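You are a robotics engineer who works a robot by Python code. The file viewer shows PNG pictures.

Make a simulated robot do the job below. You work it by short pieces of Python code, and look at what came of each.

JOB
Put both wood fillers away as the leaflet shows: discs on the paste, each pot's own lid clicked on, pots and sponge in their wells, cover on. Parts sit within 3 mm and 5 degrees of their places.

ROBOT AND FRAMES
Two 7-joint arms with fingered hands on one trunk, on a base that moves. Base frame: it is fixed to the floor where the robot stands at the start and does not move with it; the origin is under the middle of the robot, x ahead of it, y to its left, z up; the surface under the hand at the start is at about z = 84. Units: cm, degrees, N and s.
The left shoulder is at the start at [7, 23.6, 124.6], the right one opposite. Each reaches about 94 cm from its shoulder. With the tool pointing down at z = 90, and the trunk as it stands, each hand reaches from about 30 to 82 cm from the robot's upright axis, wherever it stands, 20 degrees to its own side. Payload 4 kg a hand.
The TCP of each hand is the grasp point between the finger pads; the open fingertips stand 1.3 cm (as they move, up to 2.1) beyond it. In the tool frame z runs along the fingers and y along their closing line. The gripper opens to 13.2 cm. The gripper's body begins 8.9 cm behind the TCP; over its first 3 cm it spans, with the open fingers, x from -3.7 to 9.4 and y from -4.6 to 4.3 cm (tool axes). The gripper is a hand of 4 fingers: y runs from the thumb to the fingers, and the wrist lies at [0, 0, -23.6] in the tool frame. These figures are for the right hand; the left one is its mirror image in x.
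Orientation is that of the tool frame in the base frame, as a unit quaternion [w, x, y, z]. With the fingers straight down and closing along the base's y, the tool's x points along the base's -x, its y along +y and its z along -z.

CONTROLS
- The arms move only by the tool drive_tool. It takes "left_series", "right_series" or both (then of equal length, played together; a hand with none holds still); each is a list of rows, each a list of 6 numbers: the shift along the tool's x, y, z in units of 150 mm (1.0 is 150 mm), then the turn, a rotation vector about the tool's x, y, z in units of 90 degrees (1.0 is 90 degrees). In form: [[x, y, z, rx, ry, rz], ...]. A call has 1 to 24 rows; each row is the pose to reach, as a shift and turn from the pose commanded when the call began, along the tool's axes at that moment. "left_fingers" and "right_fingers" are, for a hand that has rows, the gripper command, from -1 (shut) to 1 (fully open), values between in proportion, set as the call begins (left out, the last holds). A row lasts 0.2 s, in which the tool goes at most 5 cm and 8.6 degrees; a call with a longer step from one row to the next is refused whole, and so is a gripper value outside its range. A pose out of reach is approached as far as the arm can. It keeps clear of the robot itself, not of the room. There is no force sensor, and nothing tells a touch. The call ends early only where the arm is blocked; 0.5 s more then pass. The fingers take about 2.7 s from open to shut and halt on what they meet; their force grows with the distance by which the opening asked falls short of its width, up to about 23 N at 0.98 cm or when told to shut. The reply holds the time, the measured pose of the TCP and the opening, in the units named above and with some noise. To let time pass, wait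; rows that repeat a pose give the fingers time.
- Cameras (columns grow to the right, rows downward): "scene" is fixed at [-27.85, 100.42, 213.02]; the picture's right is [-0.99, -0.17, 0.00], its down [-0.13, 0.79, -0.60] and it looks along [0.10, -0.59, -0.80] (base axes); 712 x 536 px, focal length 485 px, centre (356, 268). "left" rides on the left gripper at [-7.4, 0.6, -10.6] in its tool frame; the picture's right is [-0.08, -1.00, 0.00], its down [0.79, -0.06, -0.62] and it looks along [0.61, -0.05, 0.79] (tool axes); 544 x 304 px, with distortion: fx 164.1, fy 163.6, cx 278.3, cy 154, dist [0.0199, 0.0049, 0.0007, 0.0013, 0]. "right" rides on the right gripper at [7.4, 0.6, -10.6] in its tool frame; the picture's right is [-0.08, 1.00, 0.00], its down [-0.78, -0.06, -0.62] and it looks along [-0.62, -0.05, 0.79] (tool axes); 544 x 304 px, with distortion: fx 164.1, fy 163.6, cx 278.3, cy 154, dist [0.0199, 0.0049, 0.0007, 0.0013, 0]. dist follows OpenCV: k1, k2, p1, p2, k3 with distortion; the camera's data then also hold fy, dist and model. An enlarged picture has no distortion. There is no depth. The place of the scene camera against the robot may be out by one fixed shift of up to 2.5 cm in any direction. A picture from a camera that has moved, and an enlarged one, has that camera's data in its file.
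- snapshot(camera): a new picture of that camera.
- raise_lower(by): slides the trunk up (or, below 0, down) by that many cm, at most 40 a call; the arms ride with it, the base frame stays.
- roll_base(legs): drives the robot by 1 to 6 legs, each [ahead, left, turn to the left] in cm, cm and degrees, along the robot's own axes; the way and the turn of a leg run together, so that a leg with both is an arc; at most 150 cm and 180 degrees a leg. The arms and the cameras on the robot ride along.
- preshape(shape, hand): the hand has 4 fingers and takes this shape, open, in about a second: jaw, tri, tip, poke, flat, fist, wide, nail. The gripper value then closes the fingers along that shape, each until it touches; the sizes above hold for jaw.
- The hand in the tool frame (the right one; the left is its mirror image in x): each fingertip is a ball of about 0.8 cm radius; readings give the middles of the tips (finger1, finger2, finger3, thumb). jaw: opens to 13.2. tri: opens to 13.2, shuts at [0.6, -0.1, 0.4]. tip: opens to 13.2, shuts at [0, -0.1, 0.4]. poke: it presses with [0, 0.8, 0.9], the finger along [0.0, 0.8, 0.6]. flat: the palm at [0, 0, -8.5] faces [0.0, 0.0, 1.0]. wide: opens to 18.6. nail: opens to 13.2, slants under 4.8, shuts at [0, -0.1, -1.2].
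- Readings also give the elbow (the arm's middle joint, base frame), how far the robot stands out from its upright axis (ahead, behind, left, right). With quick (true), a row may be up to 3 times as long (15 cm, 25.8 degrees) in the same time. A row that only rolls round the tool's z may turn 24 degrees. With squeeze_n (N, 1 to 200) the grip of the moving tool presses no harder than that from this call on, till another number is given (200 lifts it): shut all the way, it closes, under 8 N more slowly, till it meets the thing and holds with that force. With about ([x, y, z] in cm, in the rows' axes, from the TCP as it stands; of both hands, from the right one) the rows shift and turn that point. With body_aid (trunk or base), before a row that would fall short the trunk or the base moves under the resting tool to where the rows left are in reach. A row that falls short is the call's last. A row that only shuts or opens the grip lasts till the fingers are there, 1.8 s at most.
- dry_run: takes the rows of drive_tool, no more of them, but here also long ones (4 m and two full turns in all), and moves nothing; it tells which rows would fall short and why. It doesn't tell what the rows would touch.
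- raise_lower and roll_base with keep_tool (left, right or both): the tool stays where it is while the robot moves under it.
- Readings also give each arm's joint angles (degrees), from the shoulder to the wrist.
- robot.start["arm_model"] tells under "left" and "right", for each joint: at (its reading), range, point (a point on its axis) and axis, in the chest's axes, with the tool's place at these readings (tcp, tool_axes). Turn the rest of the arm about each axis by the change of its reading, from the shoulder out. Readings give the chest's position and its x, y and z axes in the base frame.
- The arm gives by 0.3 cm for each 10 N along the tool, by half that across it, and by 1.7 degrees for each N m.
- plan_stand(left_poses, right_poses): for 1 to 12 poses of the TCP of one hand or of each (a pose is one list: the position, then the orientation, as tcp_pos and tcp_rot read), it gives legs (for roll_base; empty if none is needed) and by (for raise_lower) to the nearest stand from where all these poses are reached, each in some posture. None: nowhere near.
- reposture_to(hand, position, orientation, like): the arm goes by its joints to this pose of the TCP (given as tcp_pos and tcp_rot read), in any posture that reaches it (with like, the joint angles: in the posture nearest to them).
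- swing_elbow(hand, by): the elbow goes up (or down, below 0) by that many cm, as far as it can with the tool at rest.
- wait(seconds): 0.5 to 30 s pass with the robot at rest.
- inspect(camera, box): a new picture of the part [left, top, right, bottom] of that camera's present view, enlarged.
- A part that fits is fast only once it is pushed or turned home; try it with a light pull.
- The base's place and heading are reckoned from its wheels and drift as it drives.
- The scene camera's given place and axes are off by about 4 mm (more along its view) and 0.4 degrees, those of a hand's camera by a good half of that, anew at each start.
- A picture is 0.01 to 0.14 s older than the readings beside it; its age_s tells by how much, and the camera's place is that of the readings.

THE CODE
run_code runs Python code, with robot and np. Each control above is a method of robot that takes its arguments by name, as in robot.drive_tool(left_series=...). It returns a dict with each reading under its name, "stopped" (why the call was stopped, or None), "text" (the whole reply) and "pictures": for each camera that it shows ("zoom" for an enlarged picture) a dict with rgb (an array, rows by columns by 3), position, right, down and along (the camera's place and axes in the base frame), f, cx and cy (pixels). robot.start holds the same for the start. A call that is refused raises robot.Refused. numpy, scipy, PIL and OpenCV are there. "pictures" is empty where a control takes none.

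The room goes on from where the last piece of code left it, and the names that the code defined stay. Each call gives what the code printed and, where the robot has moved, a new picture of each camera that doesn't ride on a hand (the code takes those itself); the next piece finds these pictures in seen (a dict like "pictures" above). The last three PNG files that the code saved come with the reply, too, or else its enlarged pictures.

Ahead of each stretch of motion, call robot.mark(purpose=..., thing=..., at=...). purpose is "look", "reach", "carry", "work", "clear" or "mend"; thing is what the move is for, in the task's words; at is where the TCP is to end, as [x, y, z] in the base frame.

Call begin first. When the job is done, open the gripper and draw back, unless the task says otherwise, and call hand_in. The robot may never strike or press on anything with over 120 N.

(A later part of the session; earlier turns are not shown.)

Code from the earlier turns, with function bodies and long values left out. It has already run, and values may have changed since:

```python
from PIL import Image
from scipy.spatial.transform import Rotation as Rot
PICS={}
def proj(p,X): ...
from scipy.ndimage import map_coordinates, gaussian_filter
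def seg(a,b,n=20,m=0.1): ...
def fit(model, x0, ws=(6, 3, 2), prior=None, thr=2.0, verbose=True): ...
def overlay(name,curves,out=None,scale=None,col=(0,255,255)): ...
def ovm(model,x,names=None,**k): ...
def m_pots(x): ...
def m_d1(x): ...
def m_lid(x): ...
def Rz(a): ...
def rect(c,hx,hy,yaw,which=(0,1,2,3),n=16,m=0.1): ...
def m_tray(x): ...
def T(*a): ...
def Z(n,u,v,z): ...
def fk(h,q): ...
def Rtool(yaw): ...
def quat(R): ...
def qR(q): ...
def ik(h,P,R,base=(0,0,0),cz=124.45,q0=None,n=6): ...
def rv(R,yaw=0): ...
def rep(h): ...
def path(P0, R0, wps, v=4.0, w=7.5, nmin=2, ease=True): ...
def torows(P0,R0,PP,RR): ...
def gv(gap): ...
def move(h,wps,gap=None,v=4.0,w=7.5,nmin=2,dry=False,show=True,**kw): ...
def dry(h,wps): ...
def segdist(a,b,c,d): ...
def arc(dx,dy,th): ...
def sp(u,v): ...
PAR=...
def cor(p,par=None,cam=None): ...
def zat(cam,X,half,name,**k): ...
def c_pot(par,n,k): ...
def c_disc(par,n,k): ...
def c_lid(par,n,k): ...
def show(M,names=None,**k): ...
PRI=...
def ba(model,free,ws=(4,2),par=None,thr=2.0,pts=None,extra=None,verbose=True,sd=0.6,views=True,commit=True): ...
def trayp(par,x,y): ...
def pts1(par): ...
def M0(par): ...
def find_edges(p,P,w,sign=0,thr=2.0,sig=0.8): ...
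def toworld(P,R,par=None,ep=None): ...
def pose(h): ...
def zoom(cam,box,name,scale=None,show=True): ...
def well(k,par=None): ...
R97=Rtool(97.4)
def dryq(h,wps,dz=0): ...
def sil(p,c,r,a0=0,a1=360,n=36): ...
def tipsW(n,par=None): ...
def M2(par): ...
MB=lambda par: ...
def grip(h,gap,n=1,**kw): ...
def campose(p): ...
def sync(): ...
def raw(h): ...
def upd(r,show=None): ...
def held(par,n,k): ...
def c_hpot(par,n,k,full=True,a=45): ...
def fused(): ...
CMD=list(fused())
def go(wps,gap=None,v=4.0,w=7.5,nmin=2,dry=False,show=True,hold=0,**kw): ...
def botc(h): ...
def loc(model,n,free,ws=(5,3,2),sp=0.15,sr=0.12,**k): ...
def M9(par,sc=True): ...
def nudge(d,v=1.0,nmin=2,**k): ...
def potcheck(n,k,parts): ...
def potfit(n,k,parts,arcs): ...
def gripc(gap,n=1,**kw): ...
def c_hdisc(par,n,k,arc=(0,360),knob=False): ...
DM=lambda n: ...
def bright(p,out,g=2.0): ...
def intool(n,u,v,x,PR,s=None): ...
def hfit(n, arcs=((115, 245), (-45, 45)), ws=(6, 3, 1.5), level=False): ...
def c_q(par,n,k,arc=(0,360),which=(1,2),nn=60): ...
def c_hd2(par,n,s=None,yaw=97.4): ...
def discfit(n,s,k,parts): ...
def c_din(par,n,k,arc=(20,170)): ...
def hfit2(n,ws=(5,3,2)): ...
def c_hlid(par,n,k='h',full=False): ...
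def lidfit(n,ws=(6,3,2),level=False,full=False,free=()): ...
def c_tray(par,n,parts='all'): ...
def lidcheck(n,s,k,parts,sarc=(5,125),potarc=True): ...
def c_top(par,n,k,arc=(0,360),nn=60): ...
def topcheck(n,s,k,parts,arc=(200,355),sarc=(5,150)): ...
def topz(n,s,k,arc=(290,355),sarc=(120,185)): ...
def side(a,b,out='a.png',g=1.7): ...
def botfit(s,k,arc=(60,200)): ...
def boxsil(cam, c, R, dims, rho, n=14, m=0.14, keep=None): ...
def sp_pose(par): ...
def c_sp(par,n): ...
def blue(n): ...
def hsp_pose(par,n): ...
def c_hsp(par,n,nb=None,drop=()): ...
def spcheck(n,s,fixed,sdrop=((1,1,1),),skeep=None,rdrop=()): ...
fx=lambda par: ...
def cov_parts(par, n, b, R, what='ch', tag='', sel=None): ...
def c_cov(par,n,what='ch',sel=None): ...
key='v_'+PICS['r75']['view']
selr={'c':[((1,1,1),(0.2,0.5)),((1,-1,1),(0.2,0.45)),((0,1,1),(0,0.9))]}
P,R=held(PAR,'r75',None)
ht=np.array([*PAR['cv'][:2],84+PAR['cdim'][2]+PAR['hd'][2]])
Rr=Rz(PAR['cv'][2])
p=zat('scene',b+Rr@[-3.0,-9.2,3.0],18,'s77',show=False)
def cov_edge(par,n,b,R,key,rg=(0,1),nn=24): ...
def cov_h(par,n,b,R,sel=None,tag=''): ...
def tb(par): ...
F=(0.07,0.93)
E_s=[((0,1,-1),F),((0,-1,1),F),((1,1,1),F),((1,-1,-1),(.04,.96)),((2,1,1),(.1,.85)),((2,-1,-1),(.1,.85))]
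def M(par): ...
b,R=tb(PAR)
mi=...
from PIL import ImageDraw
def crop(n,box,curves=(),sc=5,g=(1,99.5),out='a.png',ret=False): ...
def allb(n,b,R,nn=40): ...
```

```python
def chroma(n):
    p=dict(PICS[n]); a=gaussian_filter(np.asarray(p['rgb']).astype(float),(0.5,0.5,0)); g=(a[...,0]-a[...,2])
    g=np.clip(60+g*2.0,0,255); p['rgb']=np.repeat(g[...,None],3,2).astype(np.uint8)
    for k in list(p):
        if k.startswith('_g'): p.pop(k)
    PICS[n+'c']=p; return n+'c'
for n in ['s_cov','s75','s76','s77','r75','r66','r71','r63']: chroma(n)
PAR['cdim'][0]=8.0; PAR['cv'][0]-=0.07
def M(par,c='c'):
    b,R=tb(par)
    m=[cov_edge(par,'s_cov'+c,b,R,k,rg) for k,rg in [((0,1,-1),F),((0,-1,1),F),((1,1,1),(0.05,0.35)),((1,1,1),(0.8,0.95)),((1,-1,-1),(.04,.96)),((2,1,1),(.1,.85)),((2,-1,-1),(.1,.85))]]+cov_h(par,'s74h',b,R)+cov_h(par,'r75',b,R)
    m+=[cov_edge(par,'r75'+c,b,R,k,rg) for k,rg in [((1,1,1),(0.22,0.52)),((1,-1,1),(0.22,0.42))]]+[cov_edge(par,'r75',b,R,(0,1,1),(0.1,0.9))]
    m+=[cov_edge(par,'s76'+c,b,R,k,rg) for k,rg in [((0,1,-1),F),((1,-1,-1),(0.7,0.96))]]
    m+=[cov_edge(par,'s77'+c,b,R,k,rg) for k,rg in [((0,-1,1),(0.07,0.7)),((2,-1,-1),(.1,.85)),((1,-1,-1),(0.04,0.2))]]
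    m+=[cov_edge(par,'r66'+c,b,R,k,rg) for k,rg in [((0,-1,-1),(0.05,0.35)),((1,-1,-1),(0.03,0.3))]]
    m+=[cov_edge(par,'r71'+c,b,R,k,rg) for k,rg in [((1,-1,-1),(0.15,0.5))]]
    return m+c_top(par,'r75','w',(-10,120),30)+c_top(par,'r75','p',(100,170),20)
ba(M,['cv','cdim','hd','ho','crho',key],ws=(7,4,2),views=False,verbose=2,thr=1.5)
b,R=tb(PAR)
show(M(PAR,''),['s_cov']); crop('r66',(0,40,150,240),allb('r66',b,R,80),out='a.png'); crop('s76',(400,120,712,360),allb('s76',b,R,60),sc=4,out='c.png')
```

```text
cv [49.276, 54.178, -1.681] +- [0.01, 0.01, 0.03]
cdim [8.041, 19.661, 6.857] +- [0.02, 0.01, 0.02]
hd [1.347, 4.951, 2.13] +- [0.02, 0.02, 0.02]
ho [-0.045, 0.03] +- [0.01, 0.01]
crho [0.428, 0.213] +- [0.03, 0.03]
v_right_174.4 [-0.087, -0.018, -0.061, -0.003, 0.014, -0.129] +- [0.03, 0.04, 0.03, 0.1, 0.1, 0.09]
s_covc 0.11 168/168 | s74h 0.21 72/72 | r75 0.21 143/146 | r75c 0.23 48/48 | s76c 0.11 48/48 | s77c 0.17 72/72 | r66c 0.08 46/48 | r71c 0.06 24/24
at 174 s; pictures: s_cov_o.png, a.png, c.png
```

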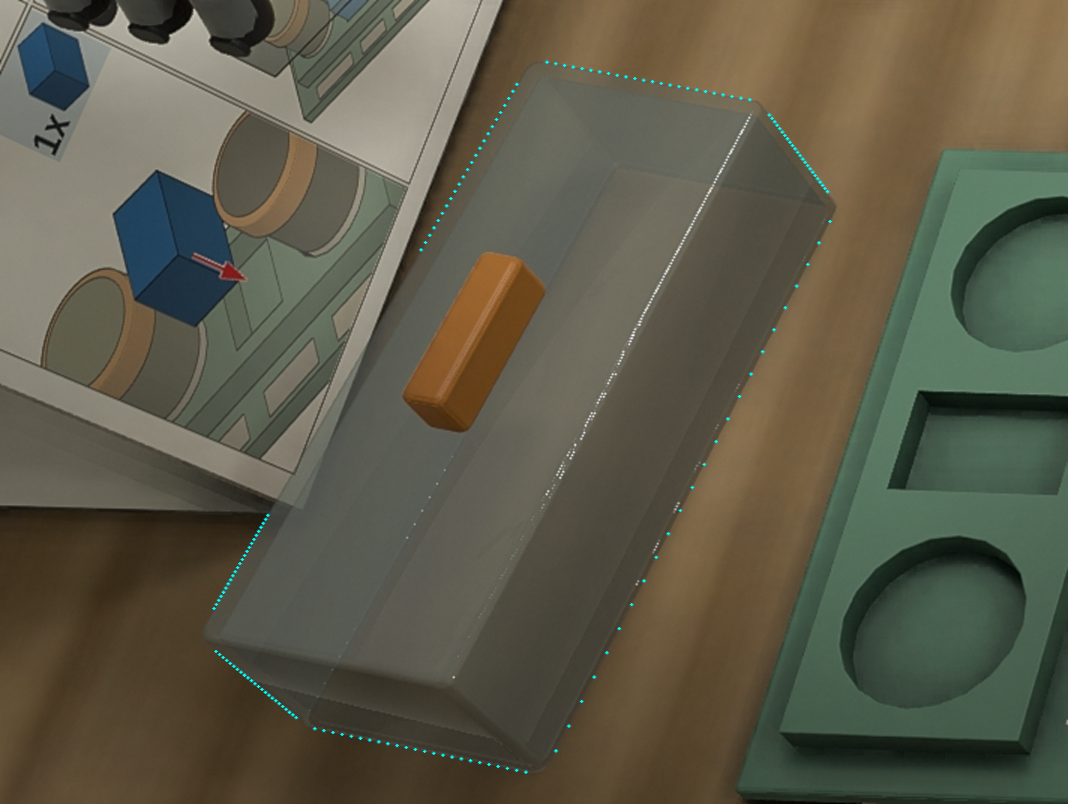

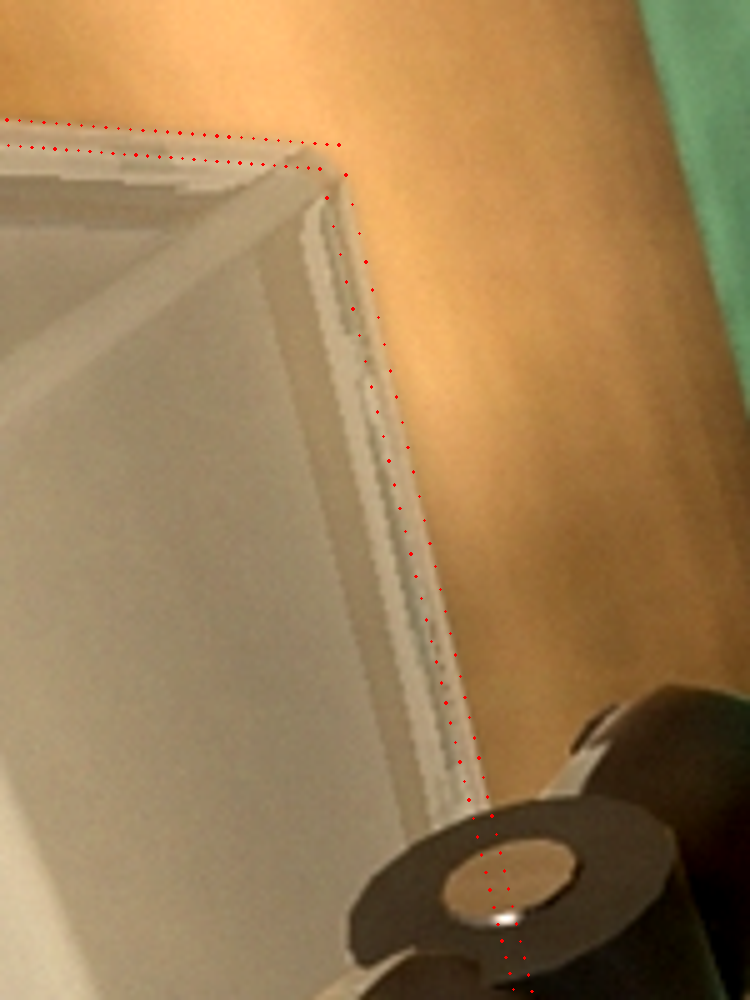

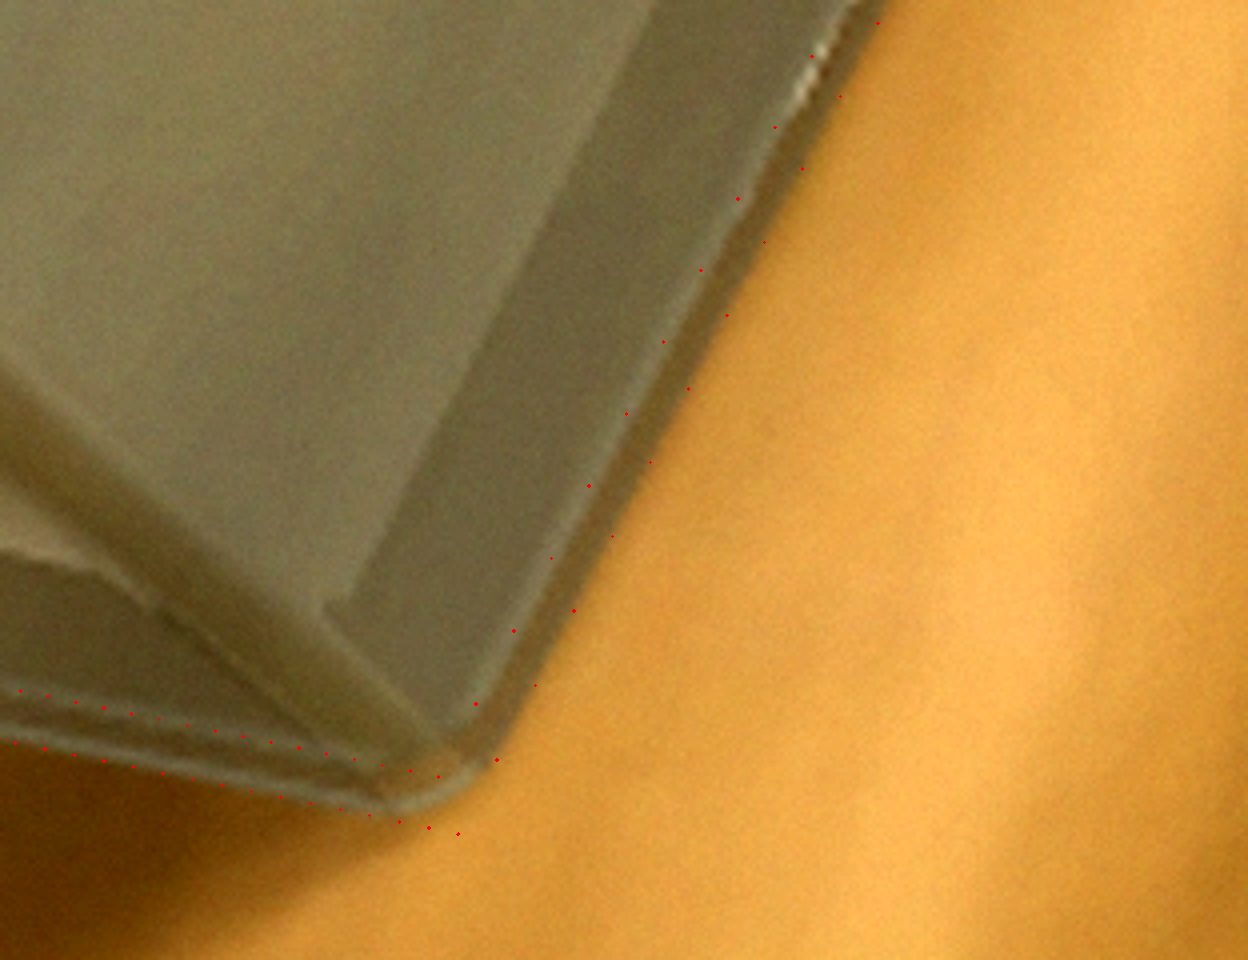

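```python
P,R=held(PAR,'r75',None); ht=np.array([*(PAR['cv'][:2]+PAR['ho']),84+PAR['cdim'][2]+PAR['hd'][2]])
print('tool',P,'vs cmd',P-CMD[0],'yaw',np.degrees(np.arctan2(-R[0,1],R[1,1])),'handle top',ht,'in tool',R.T@(ht-P))
Rc=Rtool(88.55)
d=ht-P-Rc@np.array([0.08,0.2,-0.45]); tgt=CMD[0]+d; print(d,tgt)
r=go([(tgt+[0,0,1.6],Rc),(tgt,Rc)],v=1.0,gap=2.4,hold=1)
zoom('right',[150,20,410,190],'r78',show=False); chroma('r78')
def Mr(par,n='r78',c='c'):
    b,R=tb(par)
    return cov_h(par,n,b,R,[((1,1,1),(0,1)),((1,-1,1),(0,1)),((0,1,1),(0,1)),((0,-1,-1),(0,1))])+[cov_edge(par,n+c,b,R,k,rg) for k,rg in [((1,1,1),(0.3,0.45)),((1,-1,1),(0.3,0.38))]]+[cov_edge(par,n,b,R,(0,1,1),(0.35,0.9))]
show(Mr(PAR,c=''))
```

```text
tool [49.3  54.2  96.16] vs cmd [ 0.15 -0.06  0.16] yaw 88.2677258129884 handle top [49.23 54.21 92.99] in tool [-0.02  0.1   3.17]
[ 0.13  0.08 -3.62] [49.29 54.35 92.38]
t 176.0 right [49.35 54.41 92.32] yaw 88.35 tilt [-0.29 -0.24] gap 2.56 q [83.9, -1.1, -123.3, 28.7, -66.9, 24.8, -8.3] el [33.86, 30.44, 132.05] chest [-10.28, 18.04, 137.31]
   tips [[2.31, 2.03, 0.54], [0.03, 2.02, 0.53], [-2.32, 2.11, 0.49], [-0.11, -2.1, 0.32]] jaw
   rows 7 cmd [49.29 54.35 92.38] meas-cmd [0.09 0.08 0.  ] [-0.3  -0.26 -0.25]
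at 176 s; pictures: scene, r78_o.png
```

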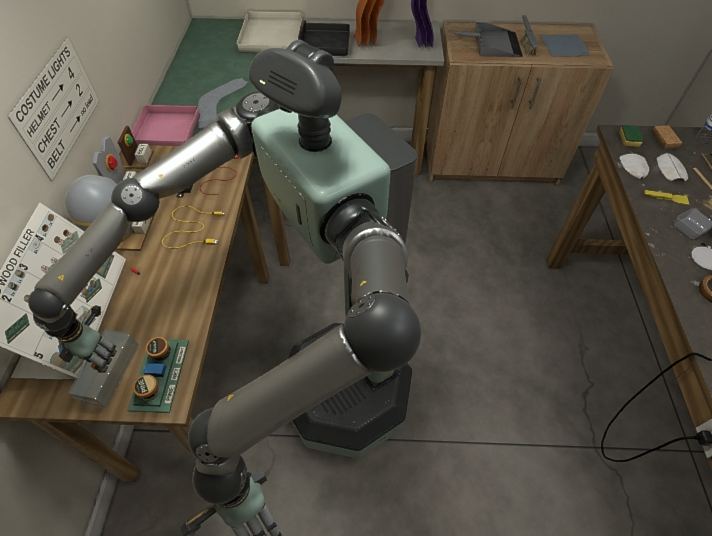

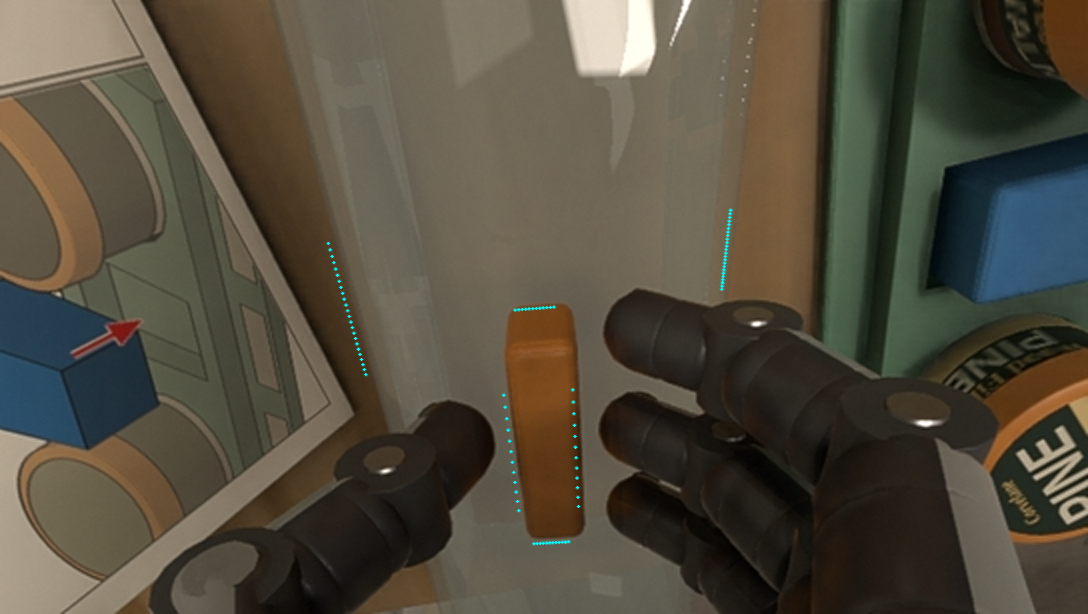

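```python
P,R=loc(lambda par:Mr(par),'r78',[],ws=(6,4,2)); print('handle top in tool',R.T@(ht-P)); show(Mr(PAR,c=''))
zat('scene',[49.25,54.1,92],22,'s78')
```

```text
v_right_176.0 [-0.124, 0.073, 0.013, -0.037, -0.032, -0.074] +- [0.03, 0.03, 0.03, 0.12, 0.12, 0.11]
r78 0.35 48/72 | r78c 0.19 48/48
   tool [49.49 54.47 92.36] yaw 88.38 vs cmd [ 0.2   0.12 -0.02] [-0.26 -0.31 -0.17]
handle top in tool [ 0.27  0.25 -0.63]
at 176 s; pictures: r78_o.png, s78.png
```

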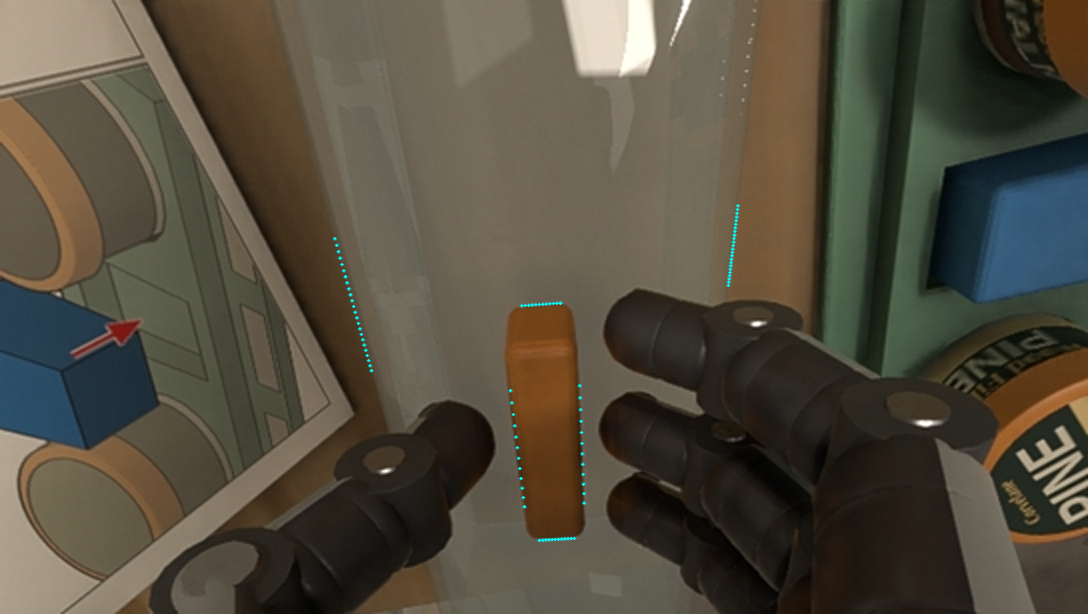

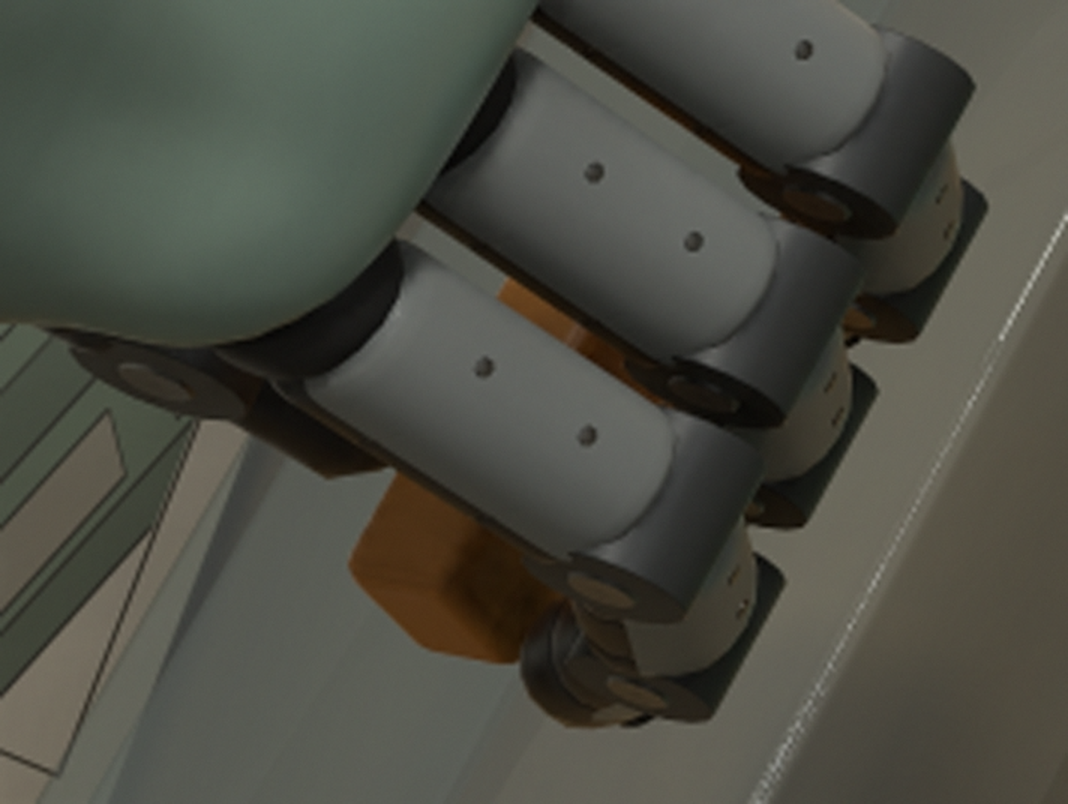

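```python
r=nudge([-0.02,-0.14,0.2],v=0.4)
r=gripc(0.6,n=4,squeeze_n=8)
zoom('right',[150,20,410,190],'r79',show=False); chroma('r79')
P,R=loc(lambda par:Mr(par,'r79'),'r79',[],ws=(6,4,2)); print('handle top in tool',R.T@(ht-P)); show(Mr(PAR,'r79',c=''))
zat('scene',[49.25,54.1,88],60,'s79',show=False); b,Rr=tb(PAR); show([cov_edge(PAR,'s79',b,Rr,k,rg) for k,rg in E_s])
```

```text
t 176.7 right [49.41 54.29 92.49] yaw 88.21 tilt [-0.23 -0.41] gap 2.6 q [84.3, -0.3, -122.5, 30.1, -67.1, 23.9, -8.1] el [34.18, 30.02, 132.4] chest [-10.28, 18.04, 137.31]
   tips [[2.31, 2.03, 0.54], [0.03, 2.02, 0.53], [-2.32, 1.96, 0.55], [0.01, -2.21, 0.32]] jaw
   rows 2 cmd [49.27 54.21 92.58] meas-cmd [ 0.16  0.14 -0.03] [-0.21 -0.38 -0.34]
t 178.6 right [49.4  54.3  92.46] yaw 88.20 tilt [-0.27 -0.4 ] gap 1.26 q [84.2, -0.4, -122.5, 30.0, -67.1, 24.0, -8.2] el [34.18, 30.02, 132.4] chest [-10.28, 18.06, 137.31]
   tips [[2.28, 1.33, 0.49], [0.05, 1.29, 0.56], [-2.31, 1.39, 0.49], [-0.01, -1.47, 0.25]] jaw
v_right_178.6 [0.04, 0.048, 0.019, -0.03, -0.0, -0.022] +- [0.03, 0.03, 0.03, 0.12, 0.12, 0.11]
r79 0.30 45/72 | r79c 0.10 48/48
   tool [49.37 54.36 92.48] yaw 88.22 vs cmd [ 0.1   0.15 -0.1 ] [-0.24 -0.42 -0.33]
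handle top in tool [ 0.16  0.13 -0.51]
at 179 s; pictures: scene, r79_o.png, s79_o.png
```

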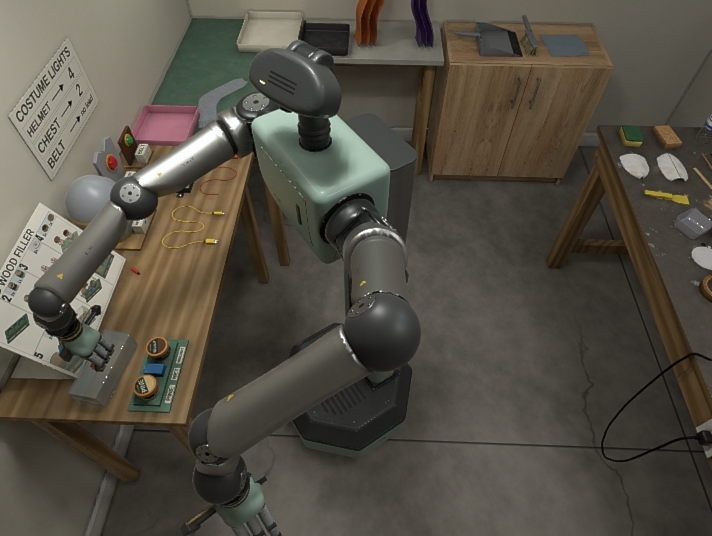

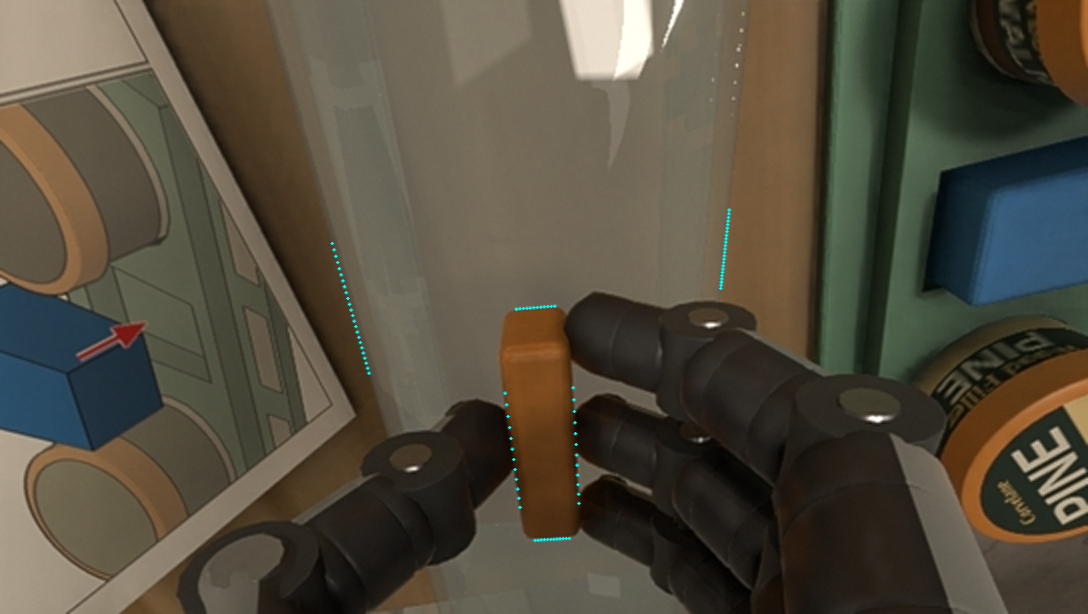

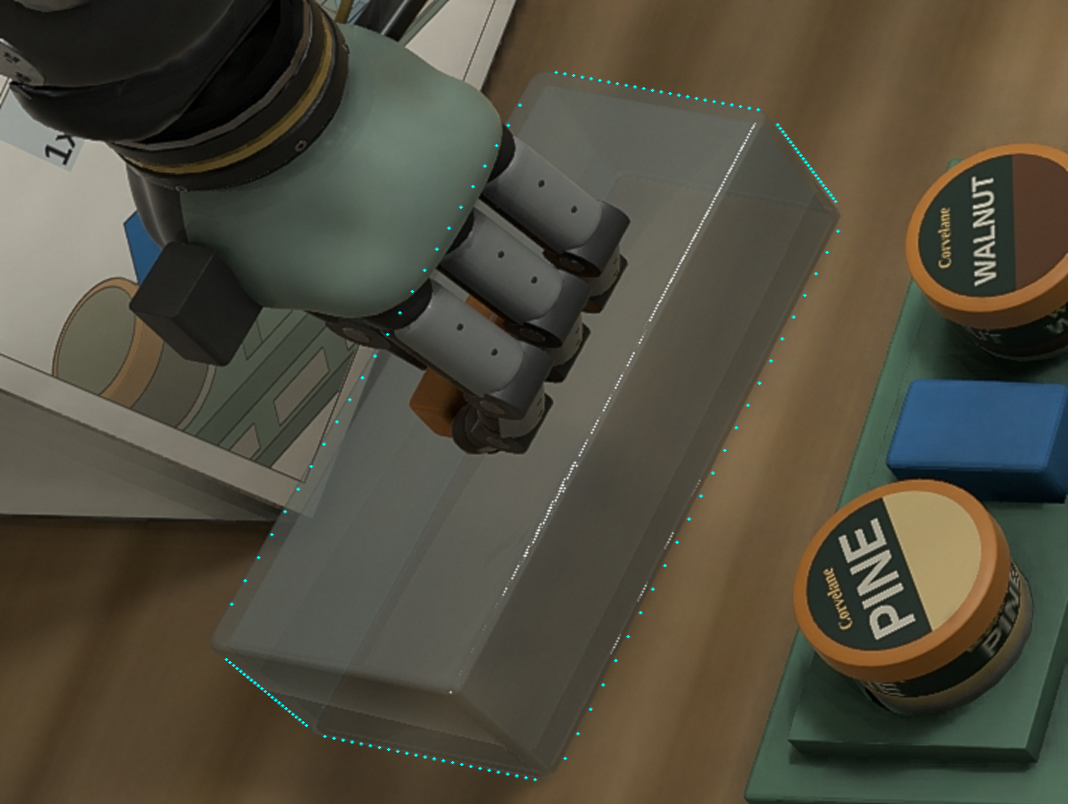

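```python
robot.mark(purpose="carry",thing="cover",at=[35.9,52.5,93.3])
r=nudge([-0.1,0,2.0],v=0.6)
PAR['ho']=np.array([-0.02,0.02])
PAR['hc']=np.array([0.16,0.1,-0.5,0,0,0])
def hcov(par,n):
    c,R=held(par,n,'hc'); R=R@Rz(-90); return c-R[:,2]*(par['cdim'][2]+par['hd'][2])-R[:,:2]@par['ho'],R
HS=[((1,1,1),(0,1)),((1,-1,1),(0,1)),((0,1,1),(0,1)),((0,-1,-1),(0,1))]
zoom('right',[150,20,410,190],'r80',show=False); chroma('r80'); zat('scene',[49.25,54.1,90],60,'s80',show=False); chroma('s80')
def Mh(par,c='c'):
    b,R=hcov(par,'r80')
    return cov_h(par,'r80',b,R,HS)+[cov_edge(par,'r80'+c,b,R,k,rg) for k,rg in [((1,1,1),(0.2,0.45)),((1,-1,1),(0.2,0.36))]]+[cov_edge(par,'s80'+c,b,R,k,rg) for k,rg in [((0,1,-1),F),((0,-1,1),(0.07,0.7)),((1,1,1),(0.85,0.95)),((1,-1,-1),(.04,.96)),((2,1,1),(.1,.85)),((2,-1,-1),(.1,.85))]]
loc(Mh,'r80',['hc'],ws=(8,5,3,2),thr=1.5); show(Mh(PAR,''))
b,R=hcov(PAR,'r80'); print('bottom',b,'tilt',np.degrees(R[:2,2]),'yaw',np.degrees(np.arctan2(R[1,0],R[0,0])))
```

```text
t 179.9 right [49.1  54.09 94.6 ] yaw 88.09 tilt [-0.18 -0.25] gap 1.26 q [87.0, 2.6, -119.1, 36.2, -69.1, 20.8, -6.8] el [35.58, 28.55, 133.83] chest [-10.27, 18.06, 137.31]
   tips [[2.28, 1.33, 0.49], [0.05, 1.29, 0.56], [-2.31, 1.39, 0.49], [-0.06, -1.35, 0.3]] jaw
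   rows 5 cmd [49.17 54.21 94.58] meas-cmd [ 0.01 -0.06  0.1 ] [-0.18 -0.33 -0.48]
v_right_179.9 [-0.143, 0.129, 0.085, -0.046, -0.014, -0.035] +- [0.06, 0.06, 0.05, 0.12, 0.12, 0.11]
hc [0.155, 0.153, -0.475, 0.434, -0.438, -0.378] +- [0.03, 0.01, 0.03, 0.29, 0.27, 0.18]
r80 0.23 46/48 | r80c 0.12 48/48 | s80c 0.10 144/144
   tool [49.26 54.24 94.62] yaw 88.10 vs cmd [0.1  0.03 0.04] [-0.14 -0.29 -0.45]
bottom [49.24 54.11 86.11] tilt [-0.73 -0.29] yaw -1.5186399913163315
at 180 s; pictures: scene, r80_o.png, s80_o.png
```

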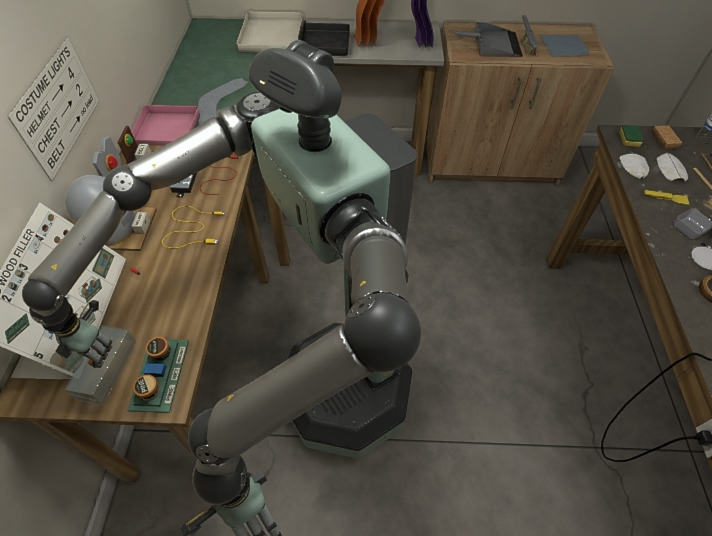

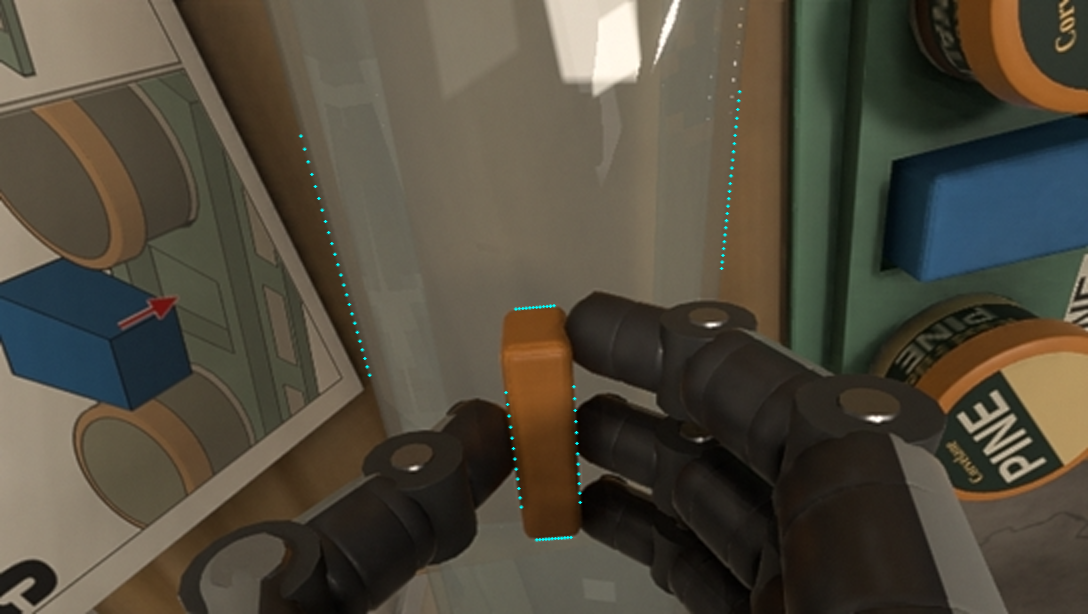

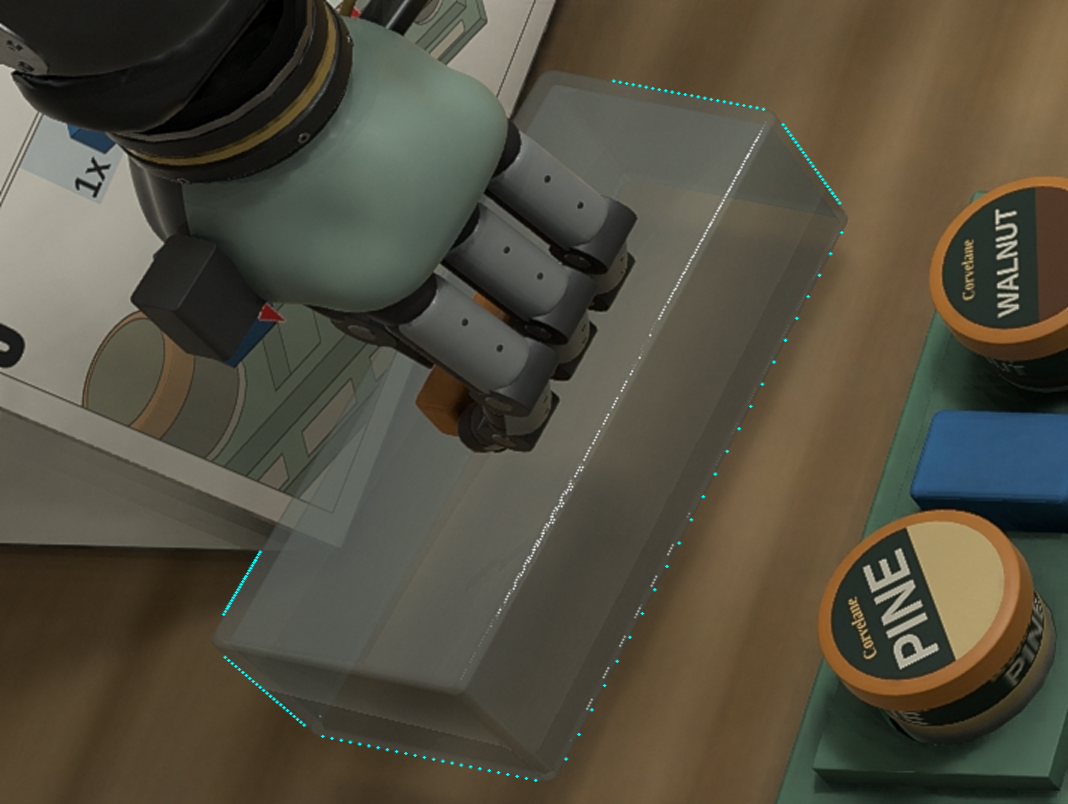

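```python
P,Rt=held(PAR,'r80',None); b,Rcv=hcov(PAR,'r80')
Rrel=Rt.T@Rcv; brel=Rt.T@(b-P)
Rdes=Rz(PAR['tray'][3])@Rrel.T                      # wanted actual tool orientation
Rcmd=Rot.from_rotvec(np.radians([0.15,0.18,0.27])).as_matrix()@Rdes
tc=np.array([*PAR['tray'][:2],90.9]); tgt=tc-Rdes@brel-np.array([0.08,0.1,-0.05]); print(tgt,np.degrees(Rot.from_matrix(Rcmd@R97.T).as_rotvec()))
wps=[(np.array([48.2,54.1,98.6]),Rtool(90)),(np.array([43.5,53.5,100.3]),Rtool(93.5)),(tgt+[1.2,0.15,0.7],Rcmd),(tgt,Rcmd)]
PP,RR=path(CMD[0],CMD[1],wps,2.0,7.5,2); print(np.round(PP,2)); go(wps,v=2.0,dry=True)
```

```text
[35.85 52.54 99.46] [-0.34  0.55 -0.14]
[[ 49.15  54.21  95.17]
 [ 48.92  54.18  96.8 ]
 [ 48.33  54.11  98.41]
 [ 47.18  53.97  99.36]
 [ 45.19  53.72 100.07]
 [ 43.2   53.46 100.3 ]
 [ 41.3   53.22 100.29]
 [ 39.37  52.98 100.25]
 [ 37.51  52.74 100.18]
 [ 36.25  52.59  99.76]
 [ 35.85  52.54  99.46]]
11 every row is in reach
at 180 s; pictures: scene
```

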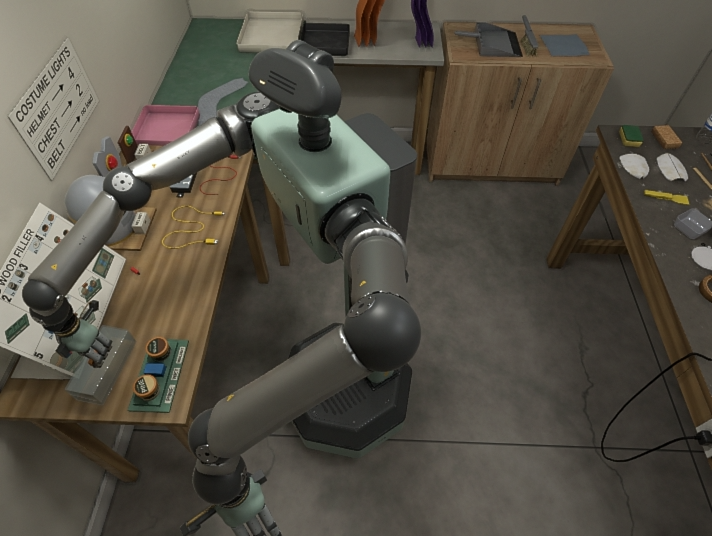

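```python
r=go(wps,v=2.0,hold=1)
zoom('right',[150,20,410,190],'r81',show=False); chroma('r81'); zat('scene',[35.8,52.5,91],62,'s81',show=False); chroma('s81')
b,R=hcov(PAR,'r81')
show(cov_h(PAR,'r81',b,R,HS)+[cov_edge(PAR,'r81',b,R,k,(0,1),40) for k in [(1,1,1),(1,-1,1),(0,1,1)]]+c_top(PAR,'r81','w')+c_top(PAR,'r81','p')+[cov_edge(PAR,'s81',b,R,k,rg) for k,rg in E_s]+c_tray(PAR,'s81',['b0','b1','b2','b3']))
```

```text
t 183.2 right [35.86 52.87 99.29] yaw 96.94 tilt [-0.61  0.44] gap 1.25 q [95.8, 11.3, -112.1, 77.1, -71.0, 10.6, 12.5] el [38.7, 25.22, 139.7] chest [-10.29, 17.8, 137.23]
   tips [[2.28, 1.33, 0.49], [0.05, 1.29, 0.56], [-2.31, 1.39, 0.49], [-0.06, -1.35, 0.3]] jaw
   rows 12 cmd [35.85 52.54 99.46] meas-cmd [ 0.02  0.26 -0.09] [-0.22 -0.08 -0.31]
at 183 s; pictures: scene, r81_o.png, s81_o.png
```

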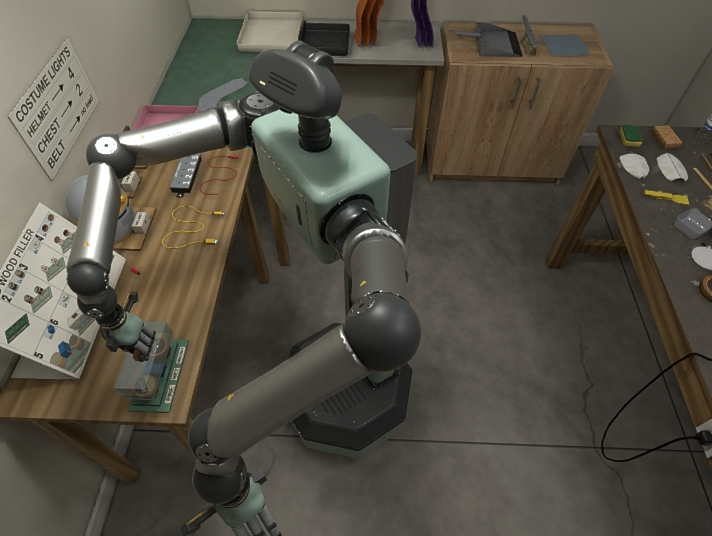

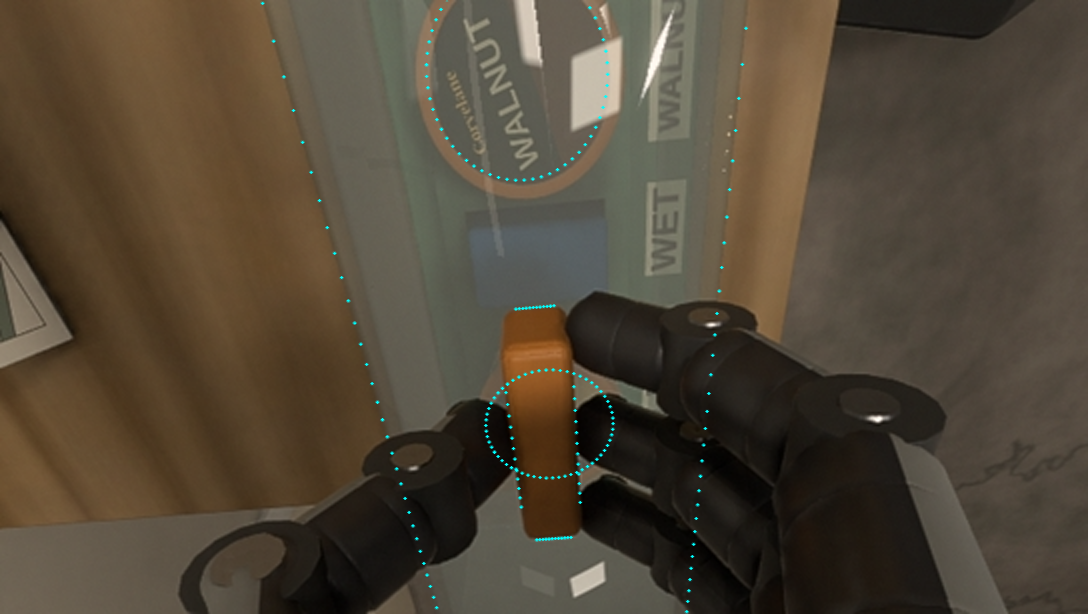

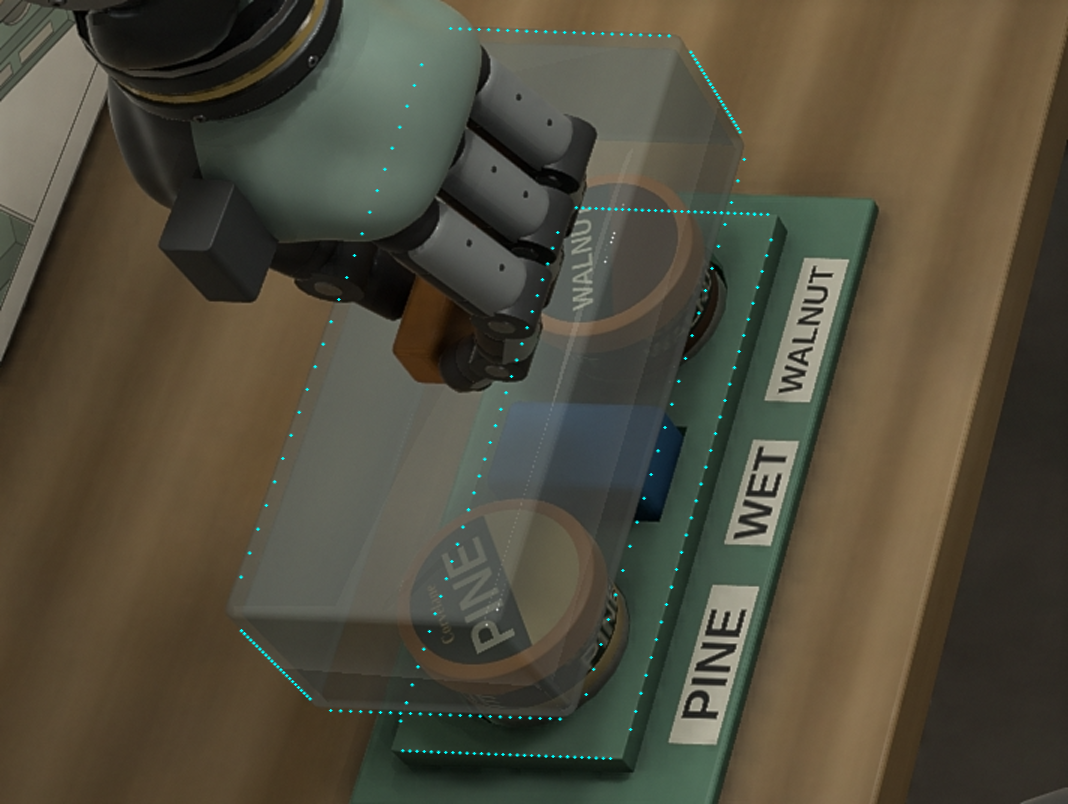

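```python
def covcheck(n,s,redges,sedges,fixed,ws=(6,4,2),showit=True):
    PAR['v_'+PICS[n]['view']]=np.zeros(6); h0=PAR['hc'].copy()
    def Mx(par,c='c'):
        b,R=hcov(par,n)
        return fixed(par)+cov_h(par,n,b,R,HS)+[cov_edge(par,n+(c if ch else ''),b,R,k,rg) for k,rg,ch in redges]+[cov_edge(par,(ss or s)+(c if ch else ''),b,R,k,rg) for k,rg,ch,ss in sedges]
    loc(Mx,n,['hc'],ws=ws,thr=1.2,extra=lambda par:(par['hc']-h0)/np.array([.1,.1,.1,.5,.5,.5]))
    if showit: show(Mx(PAR,''))
    b,R=hcov(PAR,n); e=b-PAR['tray'][:3]; yaw=np.degrees(np.arctan2(R[1,0],R[0,0]))
    print('bottom - block top',e,'tray axes',Rz(PAR['tray'][3]).T@e,'tilt',np.degrees(R[:2,2]),'yaw err %.2f'%(yaw-PAR['tray'][3]))
    return e,R,yaw-PAR['tray'][3]
RE=[((1,1,1),(0.12,0.45),1),((1,-1,1),(0.12,0.36),1)]
SE=[((0,1,-1),(0.07,0.2),1,None),((0,1,-1),(0.65,0.93),1,None),((0,-1,1),(0.07,0.75),1,None),((1,1,1),(0.55,0.95),1,None),((1,-1,-1),(.03,.11),1,None),((1,-1,-1),(.16,.24),0,None),((1,-1,-1),(.42,.5),0,None),((1,-1,-1),(.66,.75),0,None),((2,1,1),(.1,.85),1,None),((2,-1,-1),(.1,.85),1,None)]
fx=lambda par:c_top(par,'r81','w',(-30,110),40)
e,Rq,ey=covcheck('r81','s81',RE,SE,fx)
```

```text
v_right_183.2 [-0.125, -0.077, -0.053, 0.051, 0.014, 0.006] +- [0.04, 0.05, 0.04, 0.11, 0.11, 0.1]
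hc [0.144, 0.156, -0.462, 0.86, -0.568, -0.278] +- [0.02, 0.01, 0.03, 0.19, 0.22, 0.13]
r81 0.34 85/88 | r81c 0.19 46/48 | s81c 0.15 141/168 | s81 0.24 71/72
   tool [35.99 52.77 99.28] yaw 96.94 vs cmd [ 0.13  0.23 -0.18] [-0.32 -0.1  -0.31]
bottom - block top [0.1  0.15 4.87] tray axes [0.12 0.13 4.87] tilt [-0.33 -0.01] yaw err -0.14
at 183 s; pictures: r81_o.png, s81_o.png
```

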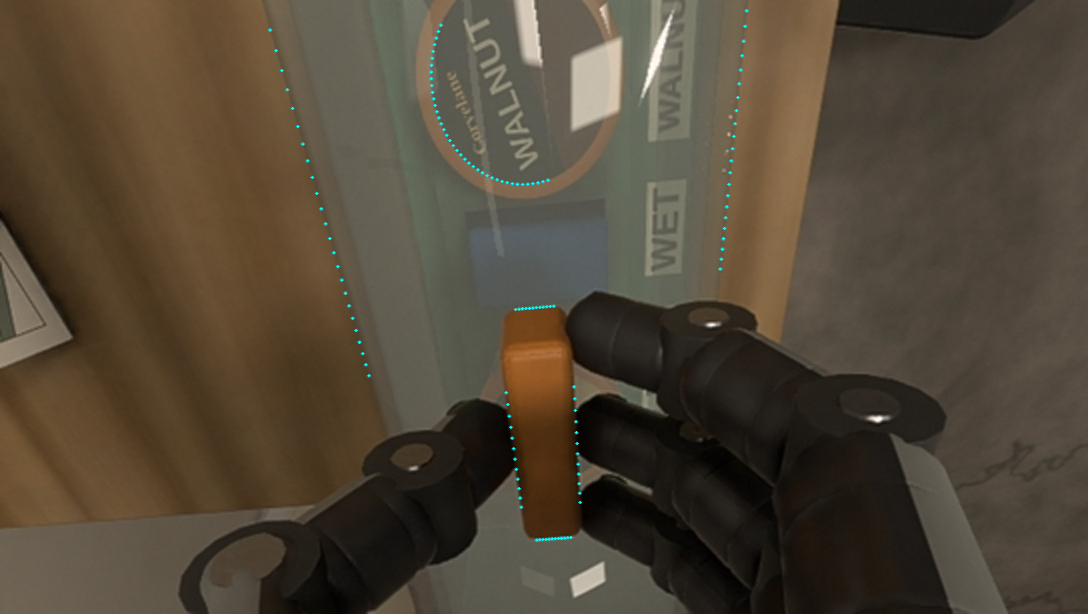

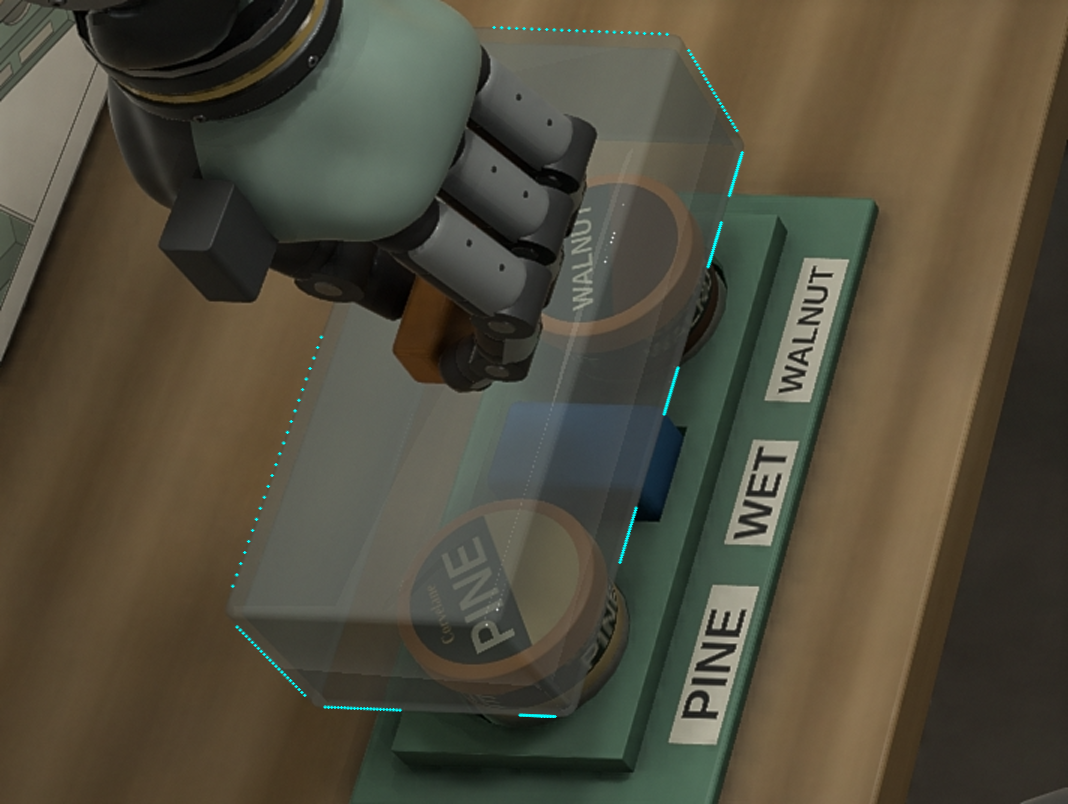

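```python
R2=Rot.from_rotvec(np.radians([0,0.15,0.12])).as_matrix()@CMD[1]
t1=CMD[0]+[-0.07,-0.07,-4.4]
r=go([(t1+[0,0,3.6],R2),(t1,R2)],v=0.9,hold=1)
zoom('right',[150,20,410,190],'r82',show=False); chroma('r82'); zat('scene',[35.8,52.5,89],58,'s82',show=False); chroma('s82')
b,R=hcov(PAR,'r82')
show(cov_h(PAR,'r82',b,R,HS)+[cov_edge(PAR,'r82',b,R,k,(0,1),40) for k in [(1,1,1),(1,-1,1),(0,1,1)]]+c_top(PAR,'r82','w')+c_top(PAR,'r82','p')+[cov_edge(PAR,'s82',b,R,k,rg) for k,rg in E_s])
```

```text
t 185.2 right [35.79 52.68 94.96] yaw 97.01 tilt [-0.61  0.44] gap 1.25 q [91.4, 10.1, -113.8, 73.9, -67.9, 8.1, 11.1] el [38.17, 25.47, 137.04] chest [-10.3, 17.8, 137.23]
   tips [[2.28, 1.33, 0.49], [0.05, 1.29, 0.56], [-2.31, 1.39, 0.49], [-0.06, -1.35, 0.3]] jaw
   rows 8 cmd [35.78 52.47 95.06] meas-cmd [ 0.11  0.17 -0.05] [-0.21 -0.29 -0.39]
at 185 s; pictures: scene, r82_o.png, s82_o.png
```

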